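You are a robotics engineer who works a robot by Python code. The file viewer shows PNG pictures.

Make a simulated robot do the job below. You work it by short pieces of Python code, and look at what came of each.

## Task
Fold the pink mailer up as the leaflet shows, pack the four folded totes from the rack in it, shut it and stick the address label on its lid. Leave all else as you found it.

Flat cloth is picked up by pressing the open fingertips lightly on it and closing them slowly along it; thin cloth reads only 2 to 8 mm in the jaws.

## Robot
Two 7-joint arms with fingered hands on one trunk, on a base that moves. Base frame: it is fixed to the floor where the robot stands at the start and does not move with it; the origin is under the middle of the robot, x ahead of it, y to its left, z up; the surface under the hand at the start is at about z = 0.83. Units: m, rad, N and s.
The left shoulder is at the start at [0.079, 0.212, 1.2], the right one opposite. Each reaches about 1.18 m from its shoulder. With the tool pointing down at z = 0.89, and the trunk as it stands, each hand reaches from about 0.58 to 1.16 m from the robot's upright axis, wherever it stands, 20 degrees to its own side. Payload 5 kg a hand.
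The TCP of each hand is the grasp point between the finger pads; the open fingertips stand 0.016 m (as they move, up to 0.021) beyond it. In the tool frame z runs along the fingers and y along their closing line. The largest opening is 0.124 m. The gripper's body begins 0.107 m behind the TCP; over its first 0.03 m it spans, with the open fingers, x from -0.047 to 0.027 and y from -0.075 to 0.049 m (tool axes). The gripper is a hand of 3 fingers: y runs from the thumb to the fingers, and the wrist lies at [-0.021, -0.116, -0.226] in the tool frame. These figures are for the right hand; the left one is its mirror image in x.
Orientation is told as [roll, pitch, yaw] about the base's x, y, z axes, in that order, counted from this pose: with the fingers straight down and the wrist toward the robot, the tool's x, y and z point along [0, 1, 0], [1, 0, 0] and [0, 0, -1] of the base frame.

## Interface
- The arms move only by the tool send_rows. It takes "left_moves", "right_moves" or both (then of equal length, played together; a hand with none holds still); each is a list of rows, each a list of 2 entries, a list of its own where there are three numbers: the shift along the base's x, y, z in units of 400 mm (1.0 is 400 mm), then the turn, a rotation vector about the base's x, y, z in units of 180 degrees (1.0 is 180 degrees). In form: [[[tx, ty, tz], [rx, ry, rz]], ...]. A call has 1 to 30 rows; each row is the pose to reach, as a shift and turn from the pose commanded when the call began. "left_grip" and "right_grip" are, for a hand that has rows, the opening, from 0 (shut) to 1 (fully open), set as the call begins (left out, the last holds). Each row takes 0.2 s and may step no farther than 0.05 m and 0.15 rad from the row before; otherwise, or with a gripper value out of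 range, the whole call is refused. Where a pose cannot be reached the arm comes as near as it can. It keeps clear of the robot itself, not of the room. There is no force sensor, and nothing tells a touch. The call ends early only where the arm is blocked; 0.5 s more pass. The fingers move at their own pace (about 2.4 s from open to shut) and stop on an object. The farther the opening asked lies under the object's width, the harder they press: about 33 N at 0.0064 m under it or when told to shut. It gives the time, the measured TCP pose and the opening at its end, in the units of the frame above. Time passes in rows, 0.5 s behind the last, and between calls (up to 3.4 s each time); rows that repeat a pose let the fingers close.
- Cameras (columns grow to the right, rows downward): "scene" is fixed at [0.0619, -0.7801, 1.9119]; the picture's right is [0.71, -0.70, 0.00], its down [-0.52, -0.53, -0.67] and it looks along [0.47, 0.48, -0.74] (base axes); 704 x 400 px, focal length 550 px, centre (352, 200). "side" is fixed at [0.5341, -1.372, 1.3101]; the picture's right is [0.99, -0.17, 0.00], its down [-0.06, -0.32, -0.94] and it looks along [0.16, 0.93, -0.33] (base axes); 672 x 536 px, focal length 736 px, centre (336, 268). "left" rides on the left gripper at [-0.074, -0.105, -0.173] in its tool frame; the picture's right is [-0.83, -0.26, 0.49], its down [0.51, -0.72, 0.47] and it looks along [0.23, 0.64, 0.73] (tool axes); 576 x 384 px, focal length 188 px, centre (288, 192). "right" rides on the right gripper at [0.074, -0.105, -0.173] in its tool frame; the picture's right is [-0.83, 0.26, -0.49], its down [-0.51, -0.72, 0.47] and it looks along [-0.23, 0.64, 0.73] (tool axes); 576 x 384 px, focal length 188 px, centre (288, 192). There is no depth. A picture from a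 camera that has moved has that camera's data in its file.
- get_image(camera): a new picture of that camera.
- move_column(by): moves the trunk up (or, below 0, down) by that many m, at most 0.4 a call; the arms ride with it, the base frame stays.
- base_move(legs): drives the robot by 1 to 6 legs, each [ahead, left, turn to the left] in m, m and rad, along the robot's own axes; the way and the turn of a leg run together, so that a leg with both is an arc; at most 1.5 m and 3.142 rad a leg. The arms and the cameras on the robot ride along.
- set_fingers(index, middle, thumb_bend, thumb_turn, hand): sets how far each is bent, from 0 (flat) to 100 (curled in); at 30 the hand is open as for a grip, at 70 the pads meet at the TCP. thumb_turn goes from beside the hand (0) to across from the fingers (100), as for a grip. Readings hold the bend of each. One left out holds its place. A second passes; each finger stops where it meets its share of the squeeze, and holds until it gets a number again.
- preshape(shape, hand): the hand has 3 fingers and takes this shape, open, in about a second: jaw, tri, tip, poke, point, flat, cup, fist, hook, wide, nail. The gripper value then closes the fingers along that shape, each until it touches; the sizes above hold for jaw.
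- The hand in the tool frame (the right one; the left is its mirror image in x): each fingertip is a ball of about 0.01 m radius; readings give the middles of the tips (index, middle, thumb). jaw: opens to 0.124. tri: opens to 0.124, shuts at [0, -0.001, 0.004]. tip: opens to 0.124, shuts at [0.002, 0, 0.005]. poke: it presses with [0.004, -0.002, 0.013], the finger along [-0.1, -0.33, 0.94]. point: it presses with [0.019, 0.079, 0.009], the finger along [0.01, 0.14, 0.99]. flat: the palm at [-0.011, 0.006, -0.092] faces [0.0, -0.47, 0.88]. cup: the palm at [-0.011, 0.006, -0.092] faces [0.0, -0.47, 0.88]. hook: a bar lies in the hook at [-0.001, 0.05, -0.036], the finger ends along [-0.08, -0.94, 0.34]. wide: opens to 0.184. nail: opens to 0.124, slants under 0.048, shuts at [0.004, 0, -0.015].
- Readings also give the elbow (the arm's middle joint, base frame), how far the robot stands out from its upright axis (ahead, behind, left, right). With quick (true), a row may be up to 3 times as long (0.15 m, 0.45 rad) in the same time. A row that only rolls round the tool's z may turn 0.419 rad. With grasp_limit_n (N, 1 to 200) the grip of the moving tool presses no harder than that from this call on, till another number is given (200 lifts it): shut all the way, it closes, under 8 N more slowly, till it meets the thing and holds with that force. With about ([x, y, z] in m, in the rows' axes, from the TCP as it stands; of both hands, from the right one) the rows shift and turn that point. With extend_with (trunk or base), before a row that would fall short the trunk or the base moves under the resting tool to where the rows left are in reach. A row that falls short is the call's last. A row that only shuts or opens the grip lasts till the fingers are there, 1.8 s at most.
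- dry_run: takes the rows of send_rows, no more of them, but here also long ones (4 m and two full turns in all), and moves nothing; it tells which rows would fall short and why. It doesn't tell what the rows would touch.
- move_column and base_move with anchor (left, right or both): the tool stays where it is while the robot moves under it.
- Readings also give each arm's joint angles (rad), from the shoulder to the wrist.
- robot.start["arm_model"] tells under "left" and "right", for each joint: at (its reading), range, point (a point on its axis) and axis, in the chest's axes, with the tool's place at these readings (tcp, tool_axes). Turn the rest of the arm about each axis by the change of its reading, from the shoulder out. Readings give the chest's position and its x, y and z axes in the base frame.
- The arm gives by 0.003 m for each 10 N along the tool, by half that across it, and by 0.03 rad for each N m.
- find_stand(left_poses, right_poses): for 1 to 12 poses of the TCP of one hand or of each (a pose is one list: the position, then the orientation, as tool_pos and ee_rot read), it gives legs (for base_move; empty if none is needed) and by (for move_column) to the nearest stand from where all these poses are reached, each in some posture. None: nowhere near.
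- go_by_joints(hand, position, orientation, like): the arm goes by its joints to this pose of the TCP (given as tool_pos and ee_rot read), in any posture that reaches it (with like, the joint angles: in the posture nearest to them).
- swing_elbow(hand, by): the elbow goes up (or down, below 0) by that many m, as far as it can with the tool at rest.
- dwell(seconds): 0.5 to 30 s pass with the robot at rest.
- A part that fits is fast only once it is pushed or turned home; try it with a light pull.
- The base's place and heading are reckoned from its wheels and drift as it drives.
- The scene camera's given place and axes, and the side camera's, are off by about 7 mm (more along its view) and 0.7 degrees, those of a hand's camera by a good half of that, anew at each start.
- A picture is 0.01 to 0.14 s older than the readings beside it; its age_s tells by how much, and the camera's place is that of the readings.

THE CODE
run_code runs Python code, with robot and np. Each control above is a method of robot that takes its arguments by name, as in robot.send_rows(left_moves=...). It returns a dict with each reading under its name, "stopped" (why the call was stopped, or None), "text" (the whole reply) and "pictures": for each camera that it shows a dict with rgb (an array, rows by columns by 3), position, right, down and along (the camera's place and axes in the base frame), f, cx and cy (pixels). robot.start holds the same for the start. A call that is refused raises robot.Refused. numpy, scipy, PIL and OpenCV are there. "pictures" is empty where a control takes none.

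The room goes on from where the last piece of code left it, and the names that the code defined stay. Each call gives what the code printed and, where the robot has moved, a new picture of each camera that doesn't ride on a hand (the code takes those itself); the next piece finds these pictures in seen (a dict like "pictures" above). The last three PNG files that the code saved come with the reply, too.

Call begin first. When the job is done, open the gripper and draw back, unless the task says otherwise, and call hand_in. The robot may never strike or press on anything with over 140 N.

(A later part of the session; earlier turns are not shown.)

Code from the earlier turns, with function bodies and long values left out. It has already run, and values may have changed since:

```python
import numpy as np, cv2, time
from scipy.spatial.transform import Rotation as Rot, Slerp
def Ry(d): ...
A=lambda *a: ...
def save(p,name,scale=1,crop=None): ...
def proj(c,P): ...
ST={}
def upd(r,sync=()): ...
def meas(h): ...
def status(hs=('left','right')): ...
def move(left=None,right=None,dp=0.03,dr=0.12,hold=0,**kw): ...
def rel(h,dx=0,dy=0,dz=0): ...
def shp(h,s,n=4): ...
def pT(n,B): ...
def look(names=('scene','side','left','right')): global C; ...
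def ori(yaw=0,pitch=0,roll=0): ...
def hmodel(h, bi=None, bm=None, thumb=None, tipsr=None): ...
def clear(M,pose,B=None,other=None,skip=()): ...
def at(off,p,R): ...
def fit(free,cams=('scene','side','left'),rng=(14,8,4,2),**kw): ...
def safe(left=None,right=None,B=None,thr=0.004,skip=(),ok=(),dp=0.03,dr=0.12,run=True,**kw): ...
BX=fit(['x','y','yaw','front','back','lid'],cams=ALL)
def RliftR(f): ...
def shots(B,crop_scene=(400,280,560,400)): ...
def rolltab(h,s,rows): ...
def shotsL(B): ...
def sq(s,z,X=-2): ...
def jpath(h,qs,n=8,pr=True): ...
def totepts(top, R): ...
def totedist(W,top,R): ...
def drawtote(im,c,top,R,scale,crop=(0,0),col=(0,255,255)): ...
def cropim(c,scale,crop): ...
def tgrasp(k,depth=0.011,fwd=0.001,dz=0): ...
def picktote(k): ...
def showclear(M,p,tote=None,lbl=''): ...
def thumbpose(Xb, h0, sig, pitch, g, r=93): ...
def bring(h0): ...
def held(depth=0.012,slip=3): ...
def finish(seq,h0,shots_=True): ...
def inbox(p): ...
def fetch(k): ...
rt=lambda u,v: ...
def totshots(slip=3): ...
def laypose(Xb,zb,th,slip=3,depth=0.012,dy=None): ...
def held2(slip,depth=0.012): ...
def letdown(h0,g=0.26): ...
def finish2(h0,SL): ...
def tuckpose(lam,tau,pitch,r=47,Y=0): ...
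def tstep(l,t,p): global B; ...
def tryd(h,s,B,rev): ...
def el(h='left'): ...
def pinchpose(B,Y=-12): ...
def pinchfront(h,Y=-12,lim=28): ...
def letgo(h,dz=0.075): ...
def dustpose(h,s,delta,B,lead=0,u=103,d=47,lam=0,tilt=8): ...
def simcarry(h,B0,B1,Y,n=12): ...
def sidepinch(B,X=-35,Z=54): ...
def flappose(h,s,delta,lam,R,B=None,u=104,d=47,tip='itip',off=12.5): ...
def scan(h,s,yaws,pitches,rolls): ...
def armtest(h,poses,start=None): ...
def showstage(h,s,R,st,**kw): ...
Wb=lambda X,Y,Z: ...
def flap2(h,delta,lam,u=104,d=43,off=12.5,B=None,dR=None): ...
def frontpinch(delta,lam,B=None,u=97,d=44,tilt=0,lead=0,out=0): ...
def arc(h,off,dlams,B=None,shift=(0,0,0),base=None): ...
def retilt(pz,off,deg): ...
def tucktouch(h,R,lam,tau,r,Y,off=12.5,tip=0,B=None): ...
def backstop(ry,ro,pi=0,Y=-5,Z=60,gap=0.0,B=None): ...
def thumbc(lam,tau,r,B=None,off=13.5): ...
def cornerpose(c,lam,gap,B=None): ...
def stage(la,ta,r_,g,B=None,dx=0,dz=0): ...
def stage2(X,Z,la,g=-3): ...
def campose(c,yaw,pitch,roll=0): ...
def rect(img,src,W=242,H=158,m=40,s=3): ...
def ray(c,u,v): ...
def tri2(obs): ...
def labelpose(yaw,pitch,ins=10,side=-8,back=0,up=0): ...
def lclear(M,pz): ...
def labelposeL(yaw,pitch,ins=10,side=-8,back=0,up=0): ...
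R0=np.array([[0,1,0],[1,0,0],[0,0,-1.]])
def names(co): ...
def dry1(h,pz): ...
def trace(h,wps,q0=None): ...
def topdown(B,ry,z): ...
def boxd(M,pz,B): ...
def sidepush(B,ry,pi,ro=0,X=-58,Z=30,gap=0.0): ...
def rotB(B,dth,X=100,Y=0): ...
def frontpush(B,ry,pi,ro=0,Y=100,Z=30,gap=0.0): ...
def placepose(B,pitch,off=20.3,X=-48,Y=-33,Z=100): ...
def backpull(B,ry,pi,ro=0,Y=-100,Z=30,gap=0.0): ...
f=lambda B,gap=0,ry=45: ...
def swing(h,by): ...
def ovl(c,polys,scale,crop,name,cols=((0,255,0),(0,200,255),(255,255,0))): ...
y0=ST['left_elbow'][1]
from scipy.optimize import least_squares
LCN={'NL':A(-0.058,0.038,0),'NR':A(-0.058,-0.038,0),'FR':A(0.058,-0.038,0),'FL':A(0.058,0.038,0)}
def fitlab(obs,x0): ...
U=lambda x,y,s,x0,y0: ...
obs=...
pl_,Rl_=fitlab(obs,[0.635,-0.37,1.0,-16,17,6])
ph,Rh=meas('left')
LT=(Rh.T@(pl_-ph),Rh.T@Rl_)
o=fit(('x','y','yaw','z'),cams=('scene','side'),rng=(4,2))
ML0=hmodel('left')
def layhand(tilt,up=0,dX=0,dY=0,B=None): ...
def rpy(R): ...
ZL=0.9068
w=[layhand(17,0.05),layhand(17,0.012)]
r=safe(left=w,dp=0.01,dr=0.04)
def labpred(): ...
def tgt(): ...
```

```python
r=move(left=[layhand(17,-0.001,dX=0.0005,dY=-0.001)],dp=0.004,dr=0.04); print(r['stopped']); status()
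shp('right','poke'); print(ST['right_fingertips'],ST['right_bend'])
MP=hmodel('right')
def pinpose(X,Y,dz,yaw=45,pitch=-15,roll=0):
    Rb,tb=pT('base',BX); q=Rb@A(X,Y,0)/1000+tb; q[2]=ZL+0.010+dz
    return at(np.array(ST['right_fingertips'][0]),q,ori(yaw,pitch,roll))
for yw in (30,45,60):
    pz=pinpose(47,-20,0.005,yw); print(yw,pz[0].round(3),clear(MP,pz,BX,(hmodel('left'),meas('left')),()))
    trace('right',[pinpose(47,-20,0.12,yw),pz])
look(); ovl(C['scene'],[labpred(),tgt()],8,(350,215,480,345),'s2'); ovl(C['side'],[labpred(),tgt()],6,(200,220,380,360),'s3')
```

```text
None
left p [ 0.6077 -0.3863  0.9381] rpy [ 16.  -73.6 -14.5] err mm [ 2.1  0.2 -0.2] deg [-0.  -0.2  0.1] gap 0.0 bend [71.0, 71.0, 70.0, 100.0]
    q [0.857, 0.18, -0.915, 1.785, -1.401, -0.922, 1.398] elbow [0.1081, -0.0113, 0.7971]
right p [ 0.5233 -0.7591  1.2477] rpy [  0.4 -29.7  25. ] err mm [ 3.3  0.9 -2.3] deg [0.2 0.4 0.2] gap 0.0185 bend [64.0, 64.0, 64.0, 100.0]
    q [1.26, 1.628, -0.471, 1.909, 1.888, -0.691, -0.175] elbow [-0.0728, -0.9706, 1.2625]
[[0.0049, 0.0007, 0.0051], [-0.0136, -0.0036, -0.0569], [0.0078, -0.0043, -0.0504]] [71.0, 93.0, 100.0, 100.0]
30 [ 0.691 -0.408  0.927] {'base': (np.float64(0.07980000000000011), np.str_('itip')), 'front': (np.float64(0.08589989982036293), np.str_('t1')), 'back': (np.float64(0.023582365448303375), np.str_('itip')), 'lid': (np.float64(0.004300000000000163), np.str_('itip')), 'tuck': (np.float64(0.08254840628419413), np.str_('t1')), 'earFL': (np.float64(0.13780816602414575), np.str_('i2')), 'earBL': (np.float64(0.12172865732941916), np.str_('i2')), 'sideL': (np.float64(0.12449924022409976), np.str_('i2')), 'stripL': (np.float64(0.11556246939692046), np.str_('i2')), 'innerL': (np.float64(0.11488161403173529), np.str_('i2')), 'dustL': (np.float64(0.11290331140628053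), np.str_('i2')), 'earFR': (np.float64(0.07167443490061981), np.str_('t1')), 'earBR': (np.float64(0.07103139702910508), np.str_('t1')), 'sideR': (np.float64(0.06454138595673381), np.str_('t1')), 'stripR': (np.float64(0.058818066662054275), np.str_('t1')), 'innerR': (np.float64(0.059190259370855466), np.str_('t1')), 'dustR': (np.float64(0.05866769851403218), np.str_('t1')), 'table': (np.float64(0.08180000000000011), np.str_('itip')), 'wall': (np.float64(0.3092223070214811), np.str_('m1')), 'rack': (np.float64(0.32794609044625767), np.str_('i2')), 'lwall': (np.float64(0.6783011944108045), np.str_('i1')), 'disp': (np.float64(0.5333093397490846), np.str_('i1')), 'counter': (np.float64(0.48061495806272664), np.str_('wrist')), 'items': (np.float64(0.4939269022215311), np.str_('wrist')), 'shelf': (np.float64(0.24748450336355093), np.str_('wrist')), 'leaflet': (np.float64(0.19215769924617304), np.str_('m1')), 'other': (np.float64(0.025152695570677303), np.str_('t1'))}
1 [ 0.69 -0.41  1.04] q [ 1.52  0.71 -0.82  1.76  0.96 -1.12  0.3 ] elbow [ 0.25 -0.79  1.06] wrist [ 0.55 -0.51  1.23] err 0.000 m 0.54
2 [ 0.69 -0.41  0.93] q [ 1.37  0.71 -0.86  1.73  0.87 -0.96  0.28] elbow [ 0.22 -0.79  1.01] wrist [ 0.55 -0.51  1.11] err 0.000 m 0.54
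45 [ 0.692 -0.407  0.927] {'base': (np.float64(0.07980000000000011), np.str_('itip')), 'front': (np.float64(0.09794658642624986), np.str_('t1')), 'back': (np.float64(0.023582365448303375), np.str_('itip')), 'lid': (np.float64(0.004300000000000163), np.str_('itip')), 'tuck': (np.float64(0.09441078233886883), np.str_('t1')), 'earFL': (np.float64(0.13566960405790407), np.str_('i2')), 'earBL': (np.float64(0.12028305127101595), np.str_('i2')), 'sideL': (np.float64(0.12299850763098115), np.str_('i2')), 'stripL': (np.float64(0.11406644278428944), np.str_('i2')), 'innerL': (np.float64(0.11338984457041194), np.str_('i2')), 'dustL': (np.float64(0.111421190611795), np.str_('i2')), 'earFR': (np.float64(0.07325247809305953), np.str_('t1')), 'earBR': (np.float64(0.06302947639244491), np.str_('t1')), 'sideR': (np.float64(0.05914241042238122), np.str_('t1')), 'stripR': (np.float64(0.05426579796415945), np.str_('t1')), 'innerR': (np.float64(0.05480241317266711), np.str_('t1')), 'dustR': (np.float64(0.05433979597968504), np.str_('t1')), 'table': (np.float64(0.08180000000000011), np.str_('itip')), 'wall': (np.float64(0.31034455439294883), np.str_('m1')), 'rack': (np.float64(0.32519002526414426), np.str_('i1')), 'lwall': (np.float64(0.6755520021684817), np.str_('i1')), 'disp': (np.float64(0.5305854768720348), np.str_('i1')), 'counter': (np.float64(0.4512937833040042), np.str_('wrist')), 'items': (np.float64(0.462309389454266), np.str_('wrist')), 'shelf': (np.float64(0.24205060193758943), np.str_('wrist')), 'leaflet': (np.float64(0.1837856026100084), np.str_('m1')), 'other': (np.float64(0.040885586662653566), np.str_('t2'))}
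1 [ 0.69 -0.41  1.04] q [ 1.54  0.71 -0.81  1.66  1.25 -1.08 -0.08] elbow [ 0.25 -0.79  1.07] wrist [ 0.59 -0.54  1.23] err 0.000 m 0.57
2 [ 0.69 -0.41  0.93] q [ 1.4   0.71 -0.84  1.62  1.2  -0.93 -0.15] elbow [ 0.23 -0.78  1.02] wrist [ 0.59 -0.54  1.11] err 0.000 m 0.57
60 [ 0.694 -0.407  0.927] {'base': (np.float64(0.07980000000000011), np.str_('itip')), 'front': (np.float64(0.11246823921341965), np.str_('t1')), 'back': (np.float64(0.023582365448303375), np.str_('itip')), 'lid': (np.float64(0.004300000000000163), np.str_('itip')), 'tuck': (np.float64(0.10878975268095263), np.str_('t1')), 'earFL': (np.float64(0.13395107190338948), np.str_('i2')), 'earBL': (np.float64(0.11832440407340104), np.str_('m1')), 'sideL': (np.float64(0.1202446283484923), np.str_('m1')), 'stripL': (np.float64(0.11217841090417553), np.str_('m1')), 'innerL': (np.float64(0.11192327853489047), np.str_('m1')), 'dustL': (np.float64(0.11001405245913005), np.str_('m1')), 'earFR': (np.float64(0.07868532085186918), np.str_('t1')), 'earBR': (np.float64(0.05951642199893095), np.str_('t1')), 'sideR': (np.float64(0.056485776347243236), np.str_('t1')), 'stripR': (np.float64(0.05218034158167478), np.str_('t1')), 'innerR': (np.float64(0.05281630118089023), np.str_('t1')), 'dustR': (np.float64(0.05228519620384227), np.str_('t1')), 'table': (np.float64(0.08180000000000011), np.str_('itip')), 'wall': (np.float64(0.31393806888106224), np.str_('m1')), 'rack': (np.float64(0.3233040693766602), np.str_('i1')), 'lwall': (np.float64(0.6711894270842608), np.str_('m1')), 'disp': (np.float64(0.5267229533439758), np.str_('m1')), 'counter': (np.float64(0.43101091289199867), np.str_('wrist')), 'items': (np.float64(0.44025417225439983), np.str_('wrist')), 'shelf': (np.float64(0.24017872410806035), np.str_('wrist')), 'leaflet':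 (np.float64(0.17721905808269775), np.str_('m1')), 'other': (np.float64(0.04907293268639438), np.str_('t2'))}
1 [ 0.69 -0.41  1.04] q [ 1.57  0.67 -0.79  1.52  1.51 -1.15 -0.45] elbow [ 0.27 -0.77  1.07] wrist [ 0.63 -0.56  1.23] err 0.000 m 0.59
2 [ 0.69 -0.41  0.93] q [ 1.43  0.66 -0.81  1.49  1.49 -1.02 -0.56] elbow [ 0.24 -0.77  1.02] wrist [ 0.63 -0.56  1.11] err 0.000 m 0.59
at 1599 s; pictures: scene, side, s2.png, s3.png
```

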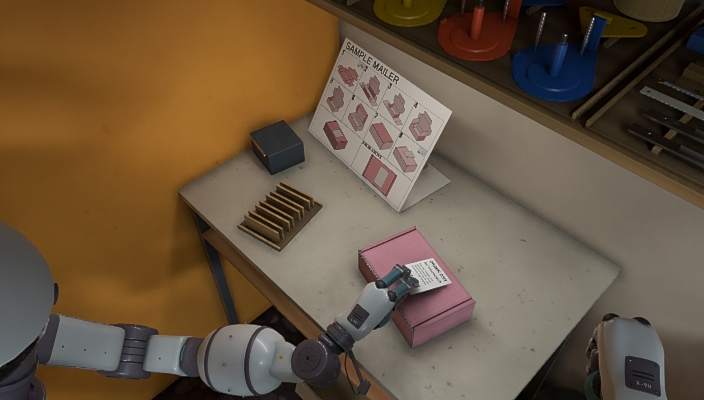

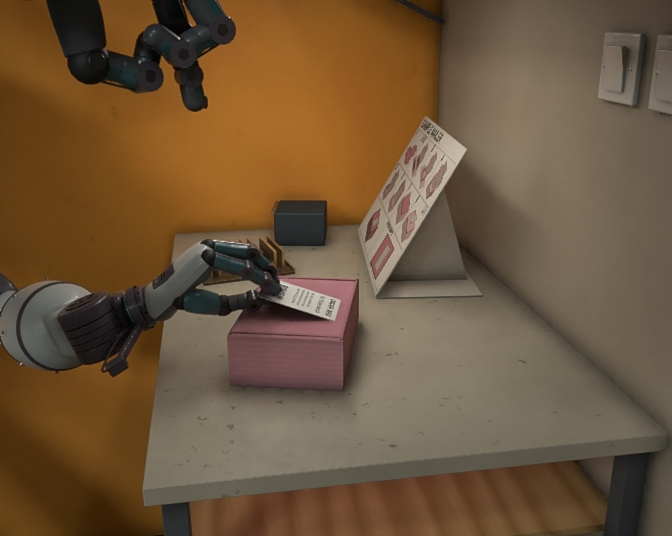

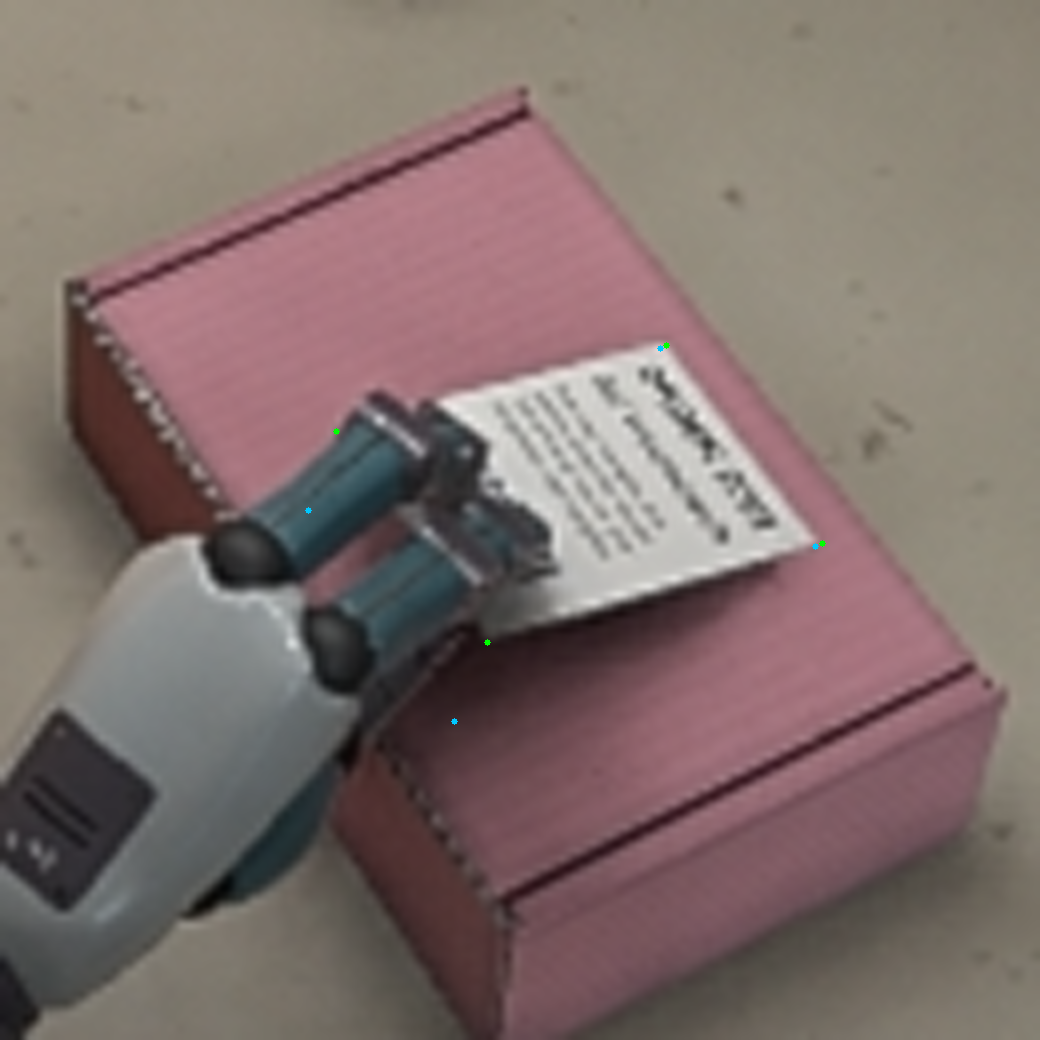

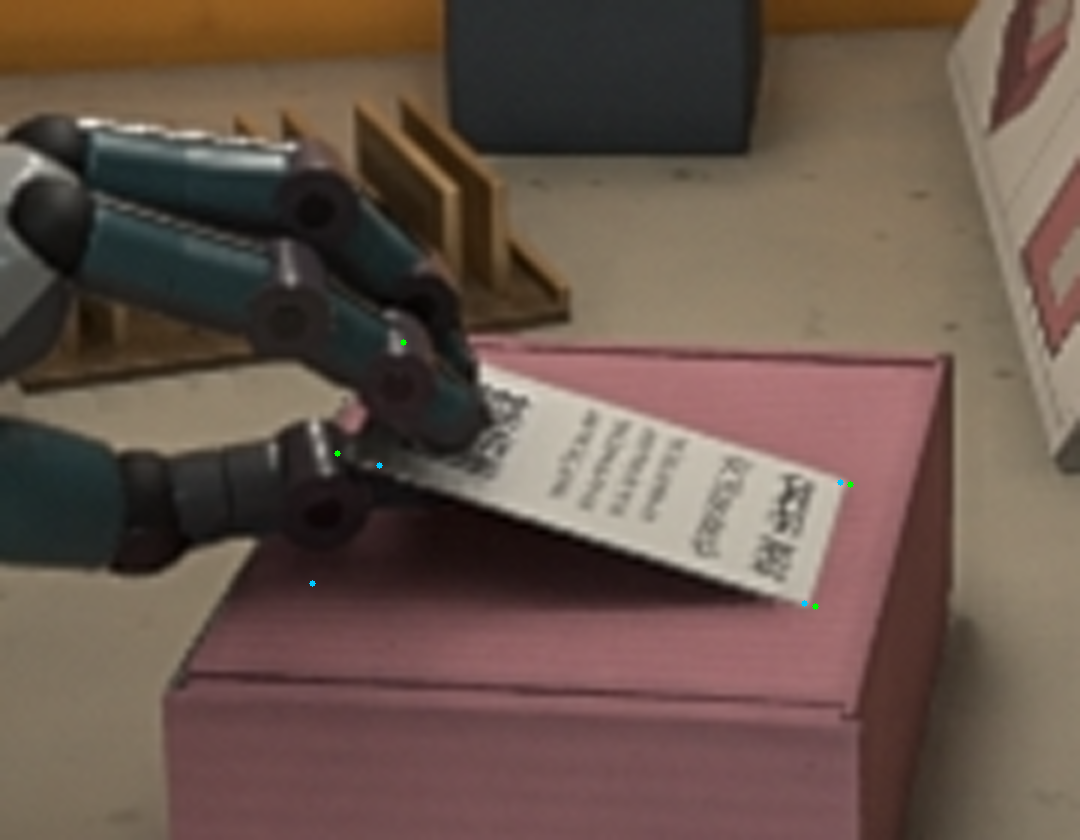

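```python
w=[pinpose(48,-20,0.13,50),pinpose(48,-20,0.015,50)]
r=safe(right=w[:1],dp=0.03); r=safe(right=w[1:],dp=0.015); print(r['stopped']); status()
def tipbox(h='right',i=0):
    p,R=meas(h); q=p+R@np.array(ST[h+'_fingertips'][i]); Rb,tb=pT('base',BX); l=Rb.T@(q-tb); return np.round([l[0]*1000,l[1]*1000,(q[2]-0.010-ZL)*1000],1)
print(tipbox())
look(); ovl(C['right'],[labpred(),tgt()],4,(130,150,400,384),'s1'); ovl(C['side'],[labpred(),tgt()],6,(200,220,380,360),'s3')
```

```text
right all clear
right all clear
None
left p [ 0.6072 -0.3866  0.9385] rpy [ 15.9 -73.5 -14.4] err mm [ 1.6 -0.1  0.2] deg [-0.  -0.1  0.1] gap 0.0 bend [71.0, 71.0, 70.0, 100.0]
    q [0.862, 0.185, -0.925, 1.787, -1.395, -0.93, 1.4] elbow [0.1128, -0.0088, 0.7965]
right p [ 0.6947 -0.4088  0.9352] rpy [  0.2 -14.7  50.2] err mm [ 0.9 -1.5 -1.3] deg [-0.1  0.3  0.3] gap 0.0 bend [71.0, 93.0, 100.0, 100.0]
    q [1.421, 0.695, -0.831, 1.573, 1.319, -0.969, -0.293] elbow [0.2352, -0.7811, 1.0215]
[ 49.5 -20.   14.9]
at 1604 s; pictures: scene, side, s1.png, s3.png
```

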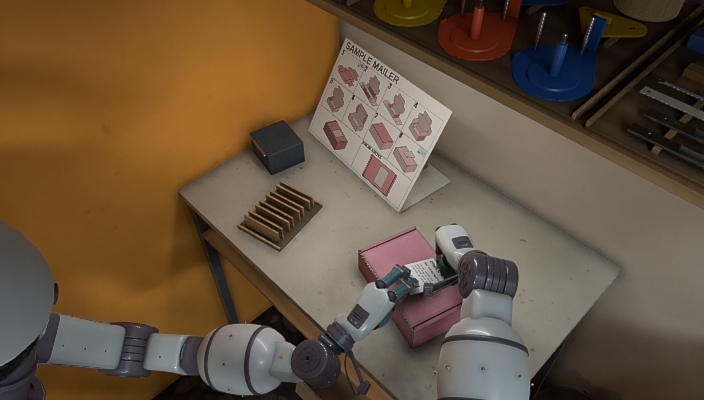

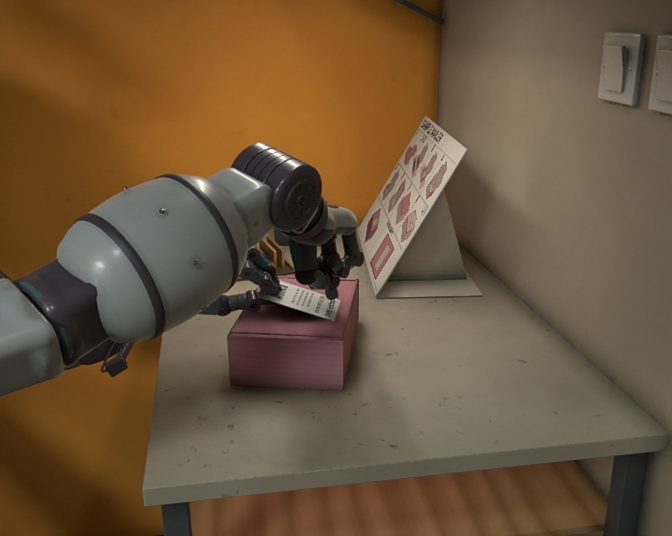

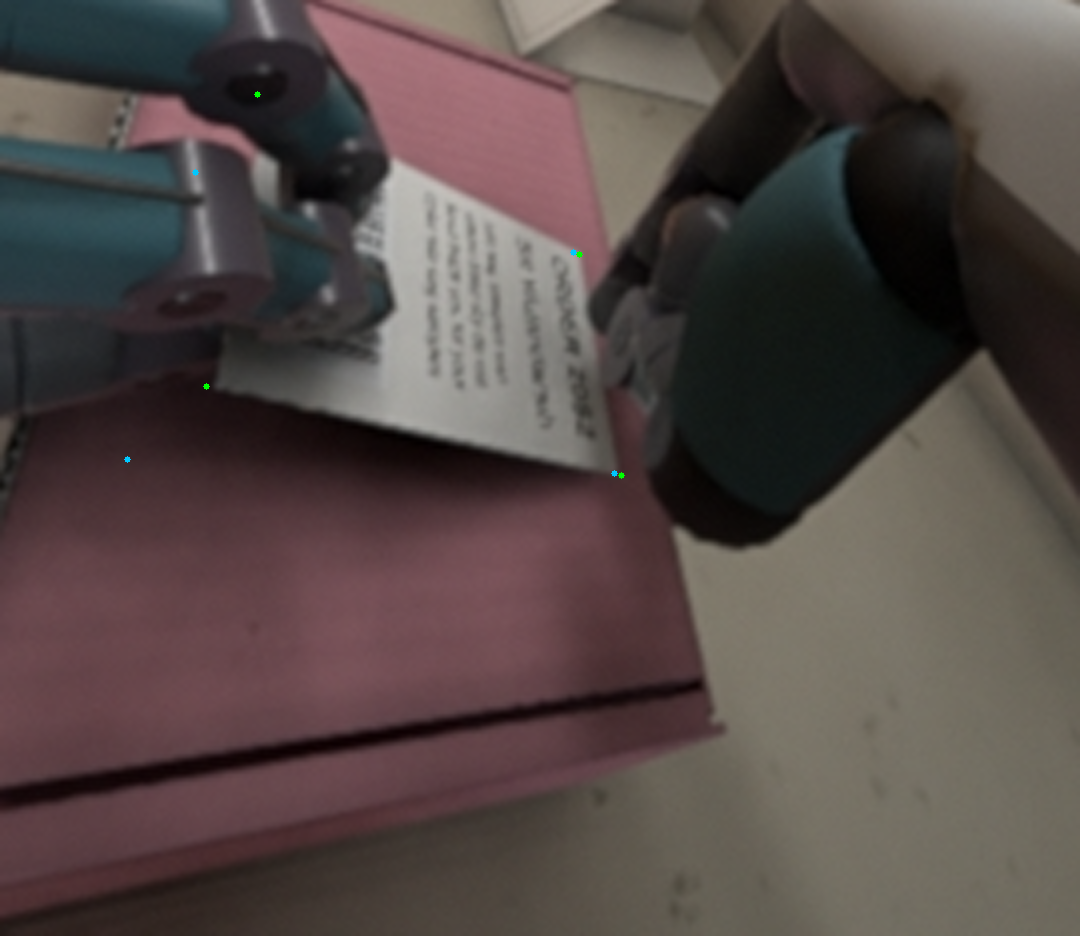

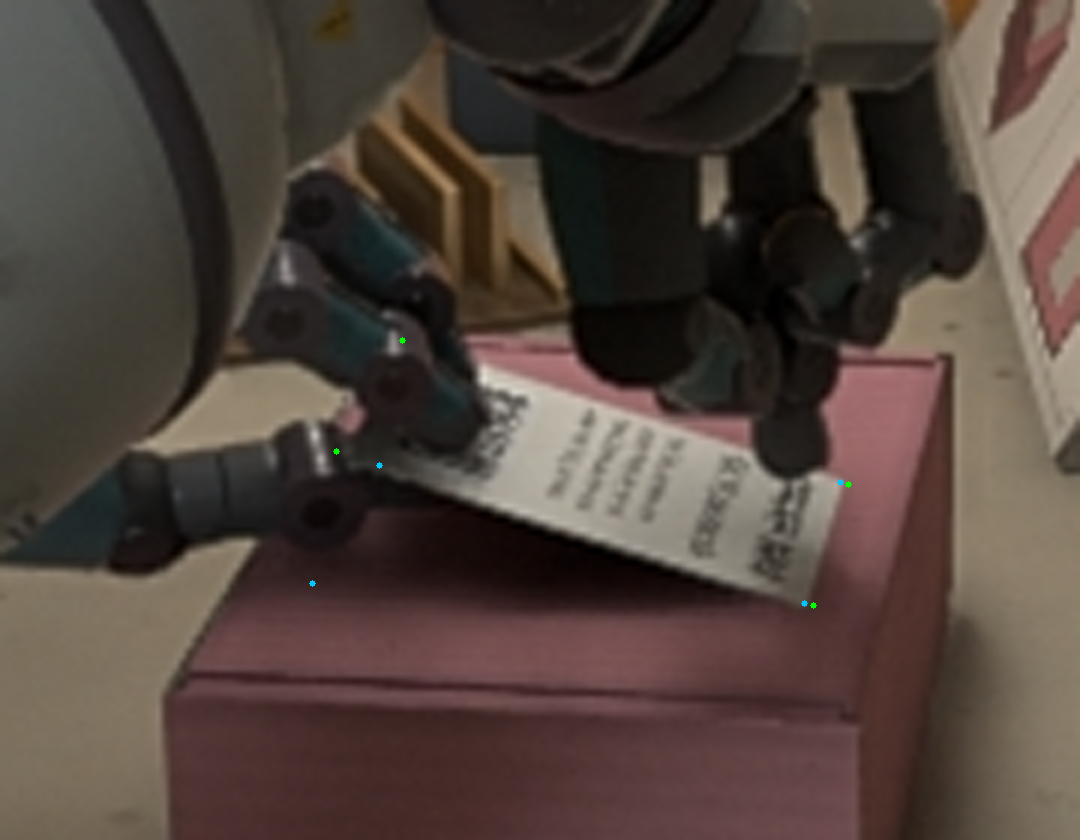

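```python
r=move(right=[rel('right',-0.001,0,-0.008)],dp=0.004); print(tipbox())
r=move(right=[rel('right',0,0,-0.0055)],dp=0.002); print(r['stopped'],tipbox(),ST['right_fingertips'][0]); status(); print(ST['left_fingertips'])
look(); ovl(C['right'],[labpred(),tgt()],4,(130,150,400,384),'s1'); ovl(C['side'],[labpred(),tgt()],6,(200,220,380,360),'s3')
```

```text
[ 50.1 -20.3   7.8]
None [ 48.7 -19.7   2.3] [0.0051, 0.0022, 0.0042]
left p [ 0.6071 -0.3867  0.9386] rpy [ 16.  -73.5 -14.4] err mm [ 1.5 -0.2  0.3] deg [ 0.  -0.1  0.2] gap 0.0 bend [71.0, 71.0, 70.0, 100.0]
    q [0.862, 0.185, -0.925, 1.787, -1.395, -0.93, 1.4] elbow [0.1128, -0.0088, 0.7965]
right p [ 0.694  -0.4083  0.9226] rpy [  0.2 -14.6  50.2] err mm [ 1.2 -1.  -0.4] deg [-0.2  0.4  0.3] gap 0.0 bend [71.0, 93.0, 100.0, 100.0]
    q [1.414, 0.698, -0.846, 1.567, 1.323, -0.944, -0.3] elbow [0.2334, -0.7784, 1.022]
[[-0.0083, 0.0053, 0.0039], [0.0142, 0.0074, 0.0042], [-0.0004, -0.011, 0.0044]]
at 1606 s; pictures: scene, side, s1.png, s3.png
```

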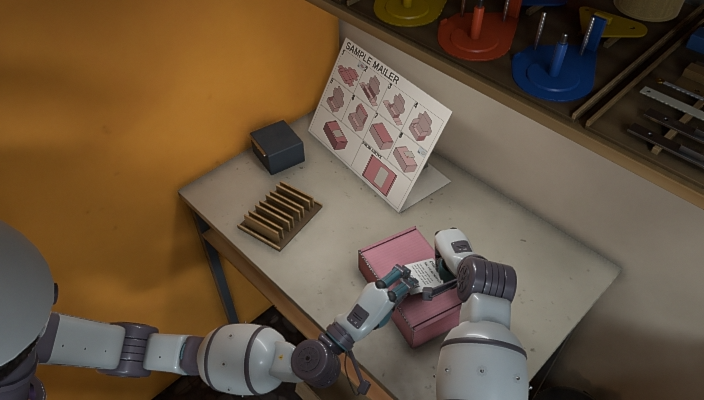

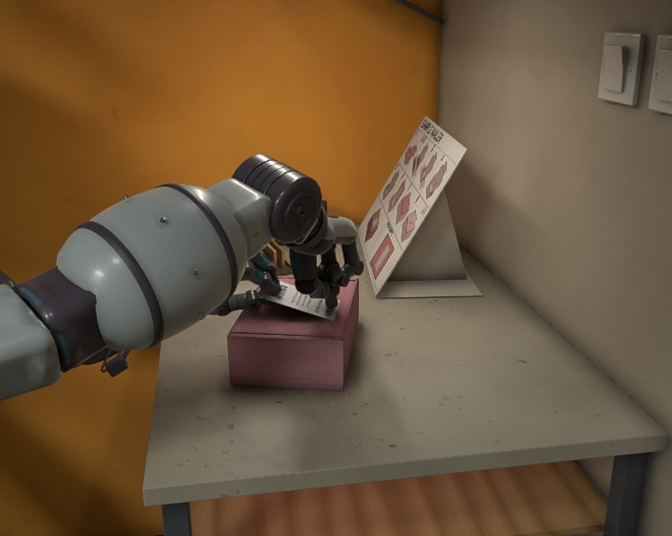

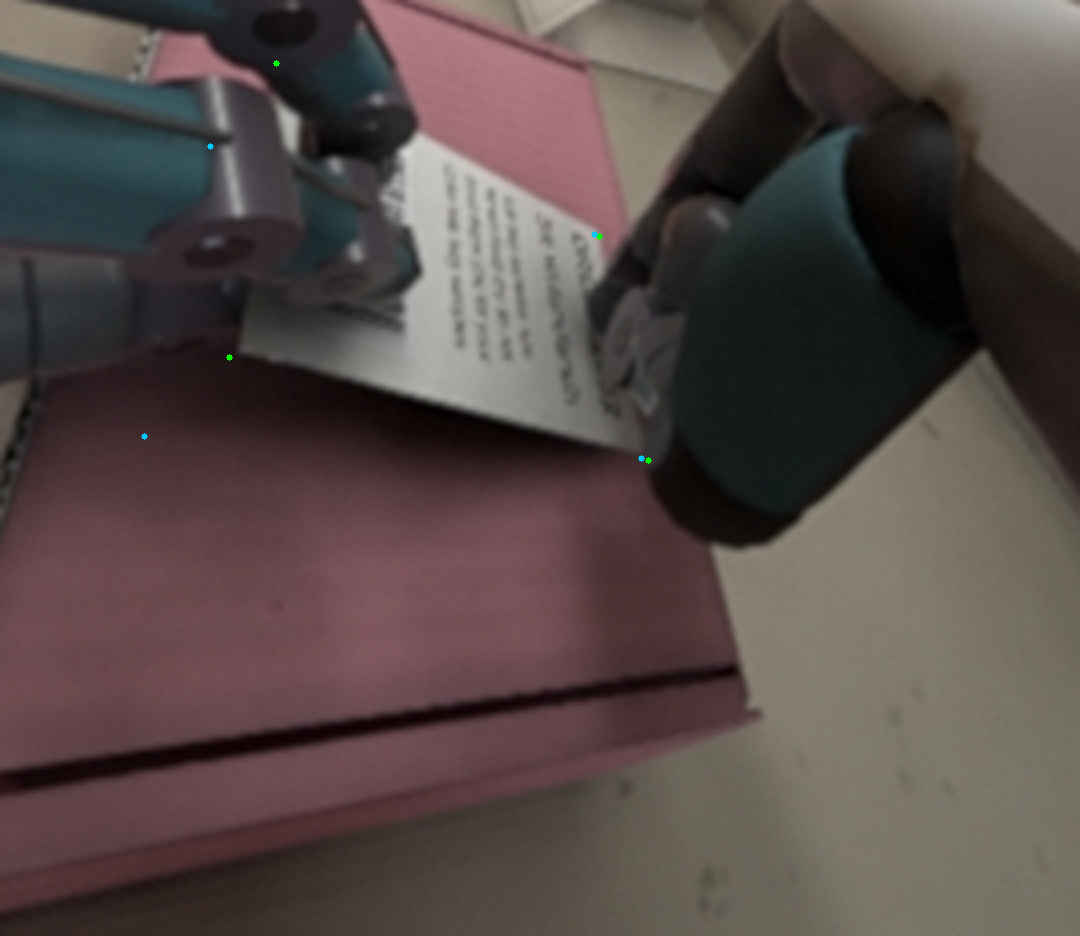

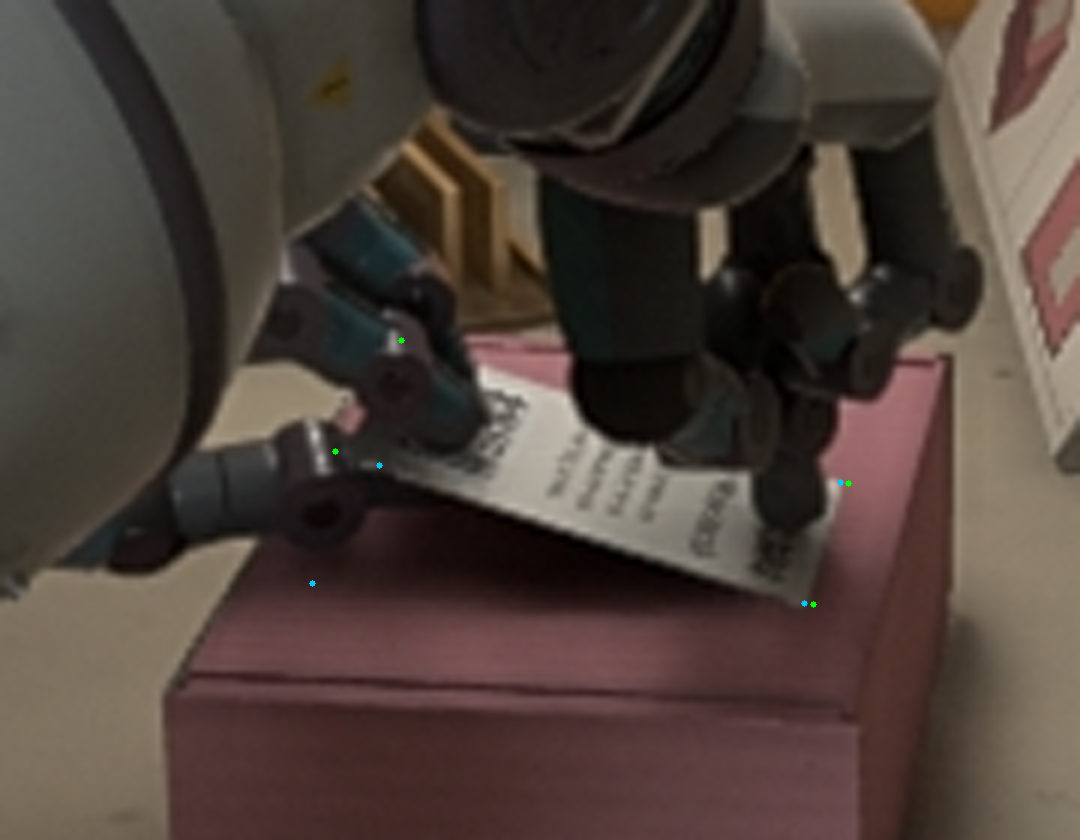

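```python
r=move(right=[rel('right',0,0,-0.002)],dp=0.002); print(r['stopped'],tipbox(),ST['right_fingertips'][0])
r=robot.set_fingers(index=60,middle=60,hand='left'); upd(r); status(); print(ST['left_fingertips'],tipbox())
look(); ovl(C['right'],[labpred(),tgt()],4,(130,150,400,384),'s1'); ovl(C['side'],[labpred(),tgt()],6,(200,220,380,360),'s3')
```

```text
None [ 48.7 -19.7   1.8] [0.0051, 0.0022, 0.0042]
left p [ 0.6068 -0.3866  0.9387] rpy [ 16.  -73.5 -14.4] err mm [ 1.2 -0.1  0.4] deg [ 0.  -0.1  0.2] gap 0.0101 bend [70.0, 67.0, 70.0, 100.0]
    q [0.862, 0.185, -0.925, 1.787, -1.395, -0.93, 1.4] elbow [0.1128, -0.0088, 0.7965]
right p [ 0.6941 -0.408   0.9225] rpy [  0.2 -14.8  50.2] err mm [ 1.3 -0.7  1.5] deg [-0.1  0.3  0.3] gap 0.0 bend [71.0, 93.0, 100.0, 100.0]
    q [1.412, 0.698, -0.846, 1.566, 1.323, -0.942, -0.302] elbow [0.2334, -0.7784, 1.022]
[[-0.0079, 0.0118, 0.0039], [0.0154, 0.0163, 0.0051], [-0.0003, -0.0119, 0.004]] [ 50.1 -21.1   2.1]
at 1608 s; pictures: scene, side, s1.png, s3.png
```

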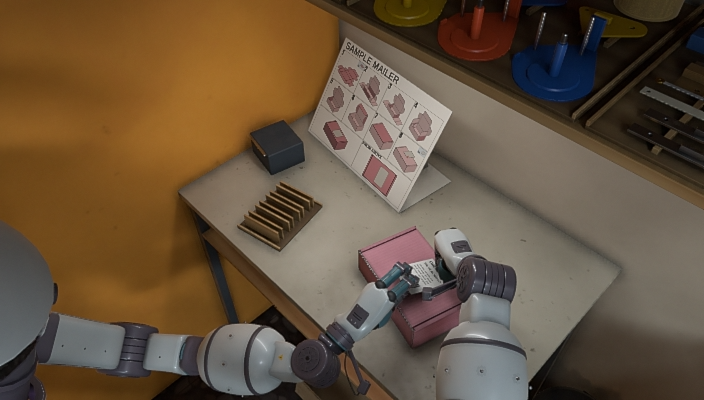

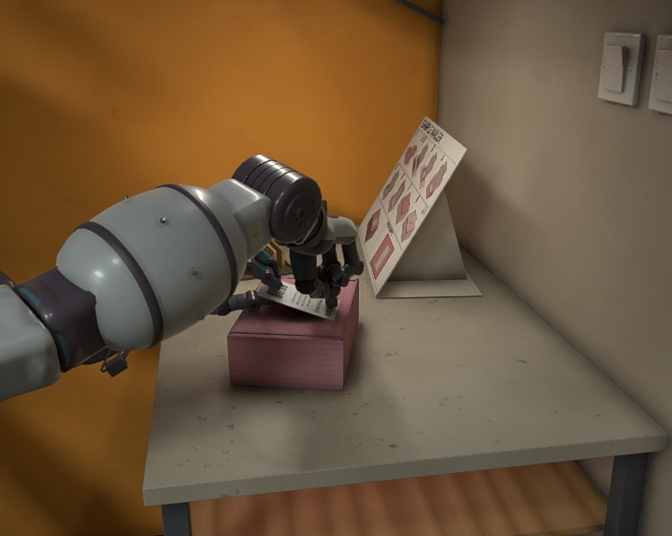

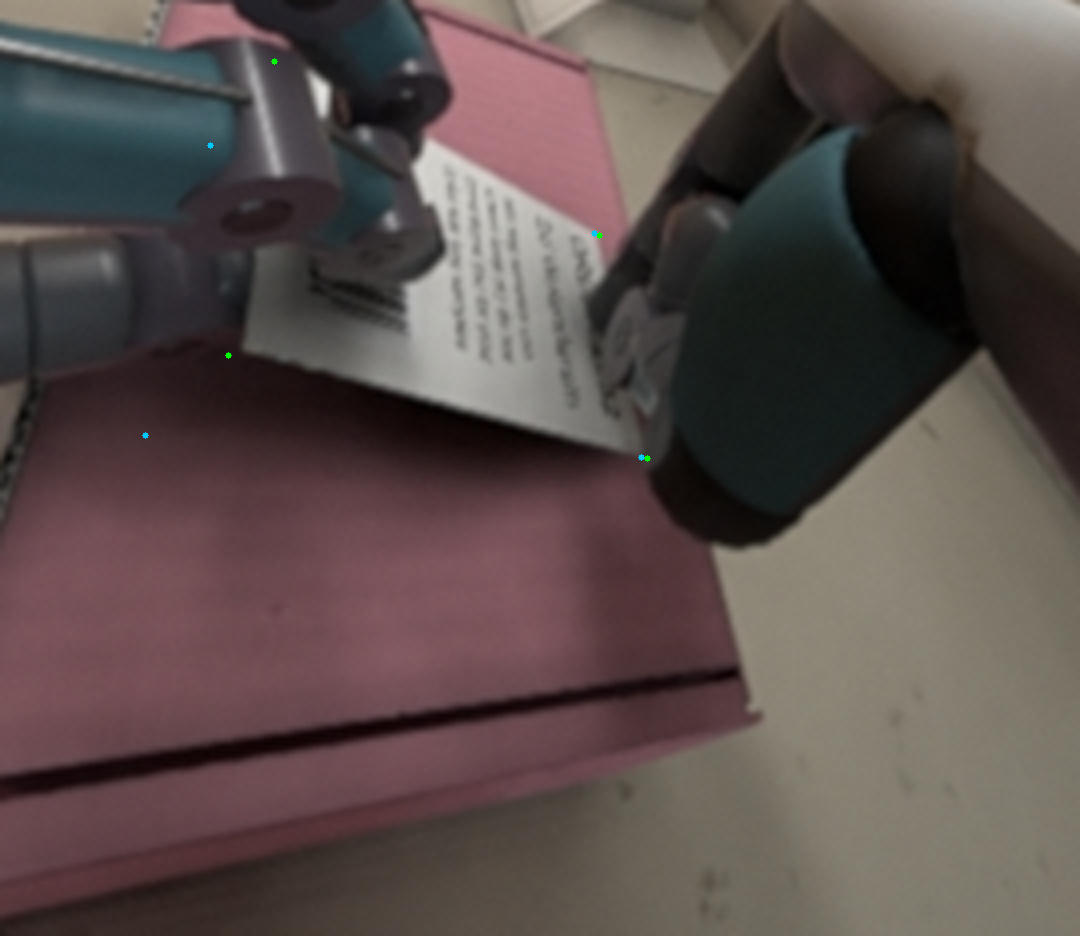

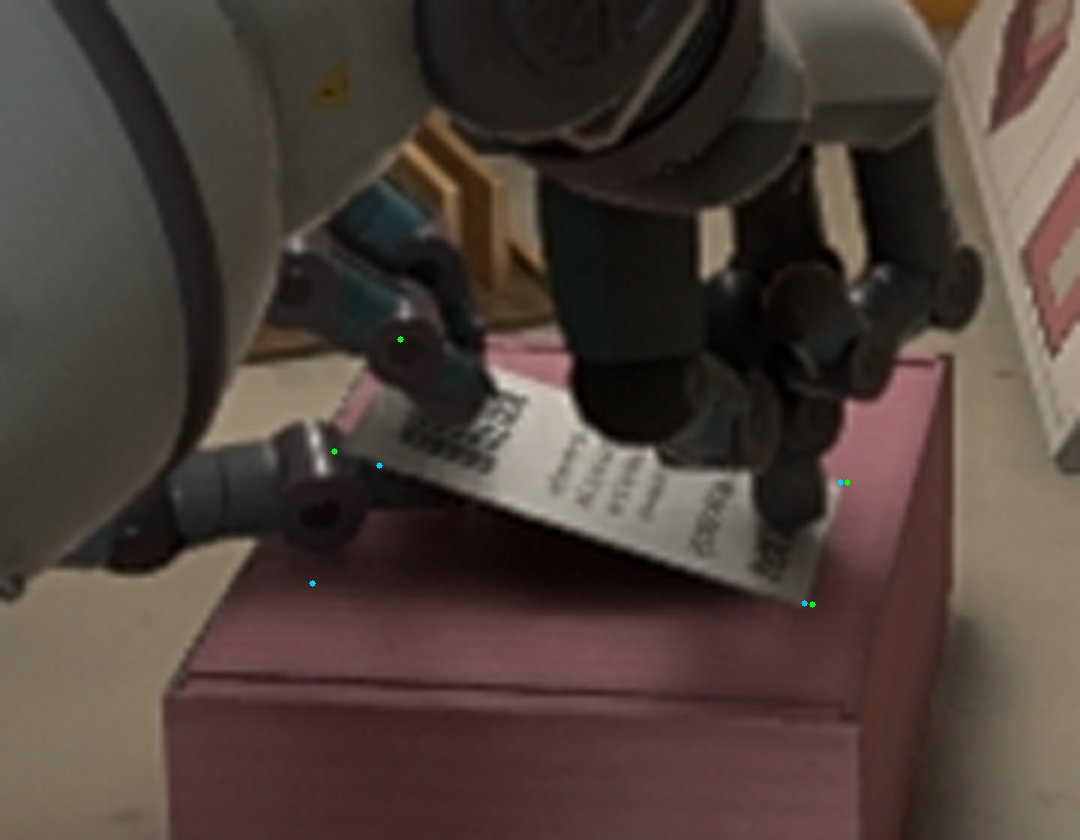

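```python
Rb,tb=pT('base',BX); d=-(Rb@A(1,0.07,0))
r=move(left=[rel('left',*(d*0.014+A(0,0,-0.001)))],dp=0.003); print(r['stopped'],tipbox())
look(); ovl(C['right'],[tgt()],4,(130,150,400,384),'s2')
r=move(left=[rel('left',*(d*0.022))],dp=0.003); print(r['stopped'],tipbox()); status()
look(); ovl(C['right'],[tgt()],4,(130,150,400,384),'s1'); ovl(C['side'],[tgt()],6,(200,220,380,360),'s3')
```

```text
None [ 50.  -22.    3.4]
None [ 48.8 -21.9   0.5]
left p [ 0.5704 -0.3774  0.9359] rpy [ 16.  -73.5 -14.4] err mm [ 0.   1.2 -1.4] deg [ 0.  -0.1  0.2] gap 0.0215 bend [60.0, 61.0, 71.0, 100.0]
    q [0.805, 0.213, -0.932, 1.868, -1.41, -0.946, 1.37] elbow [0.0815, 0.0041, 0.789]
right p [ 0.6946 -0.4087  0.9212] rpy [  0.2 -14.6  50.2] err mm [ 1.8 -1.4  0.2] deg [-0.2  0.4  0.3] gap 0.0 bend [71.0, 93.0, 100.0, 100.0]
    q [1.41, 0.7, -0.846, 1.567, 1.323, -0.942, -0.302] elbow [0.2356, -0.7823, 1.0178]
at 1611 s; pictures: scene, side, s2.png, s1.png, s3.png
```

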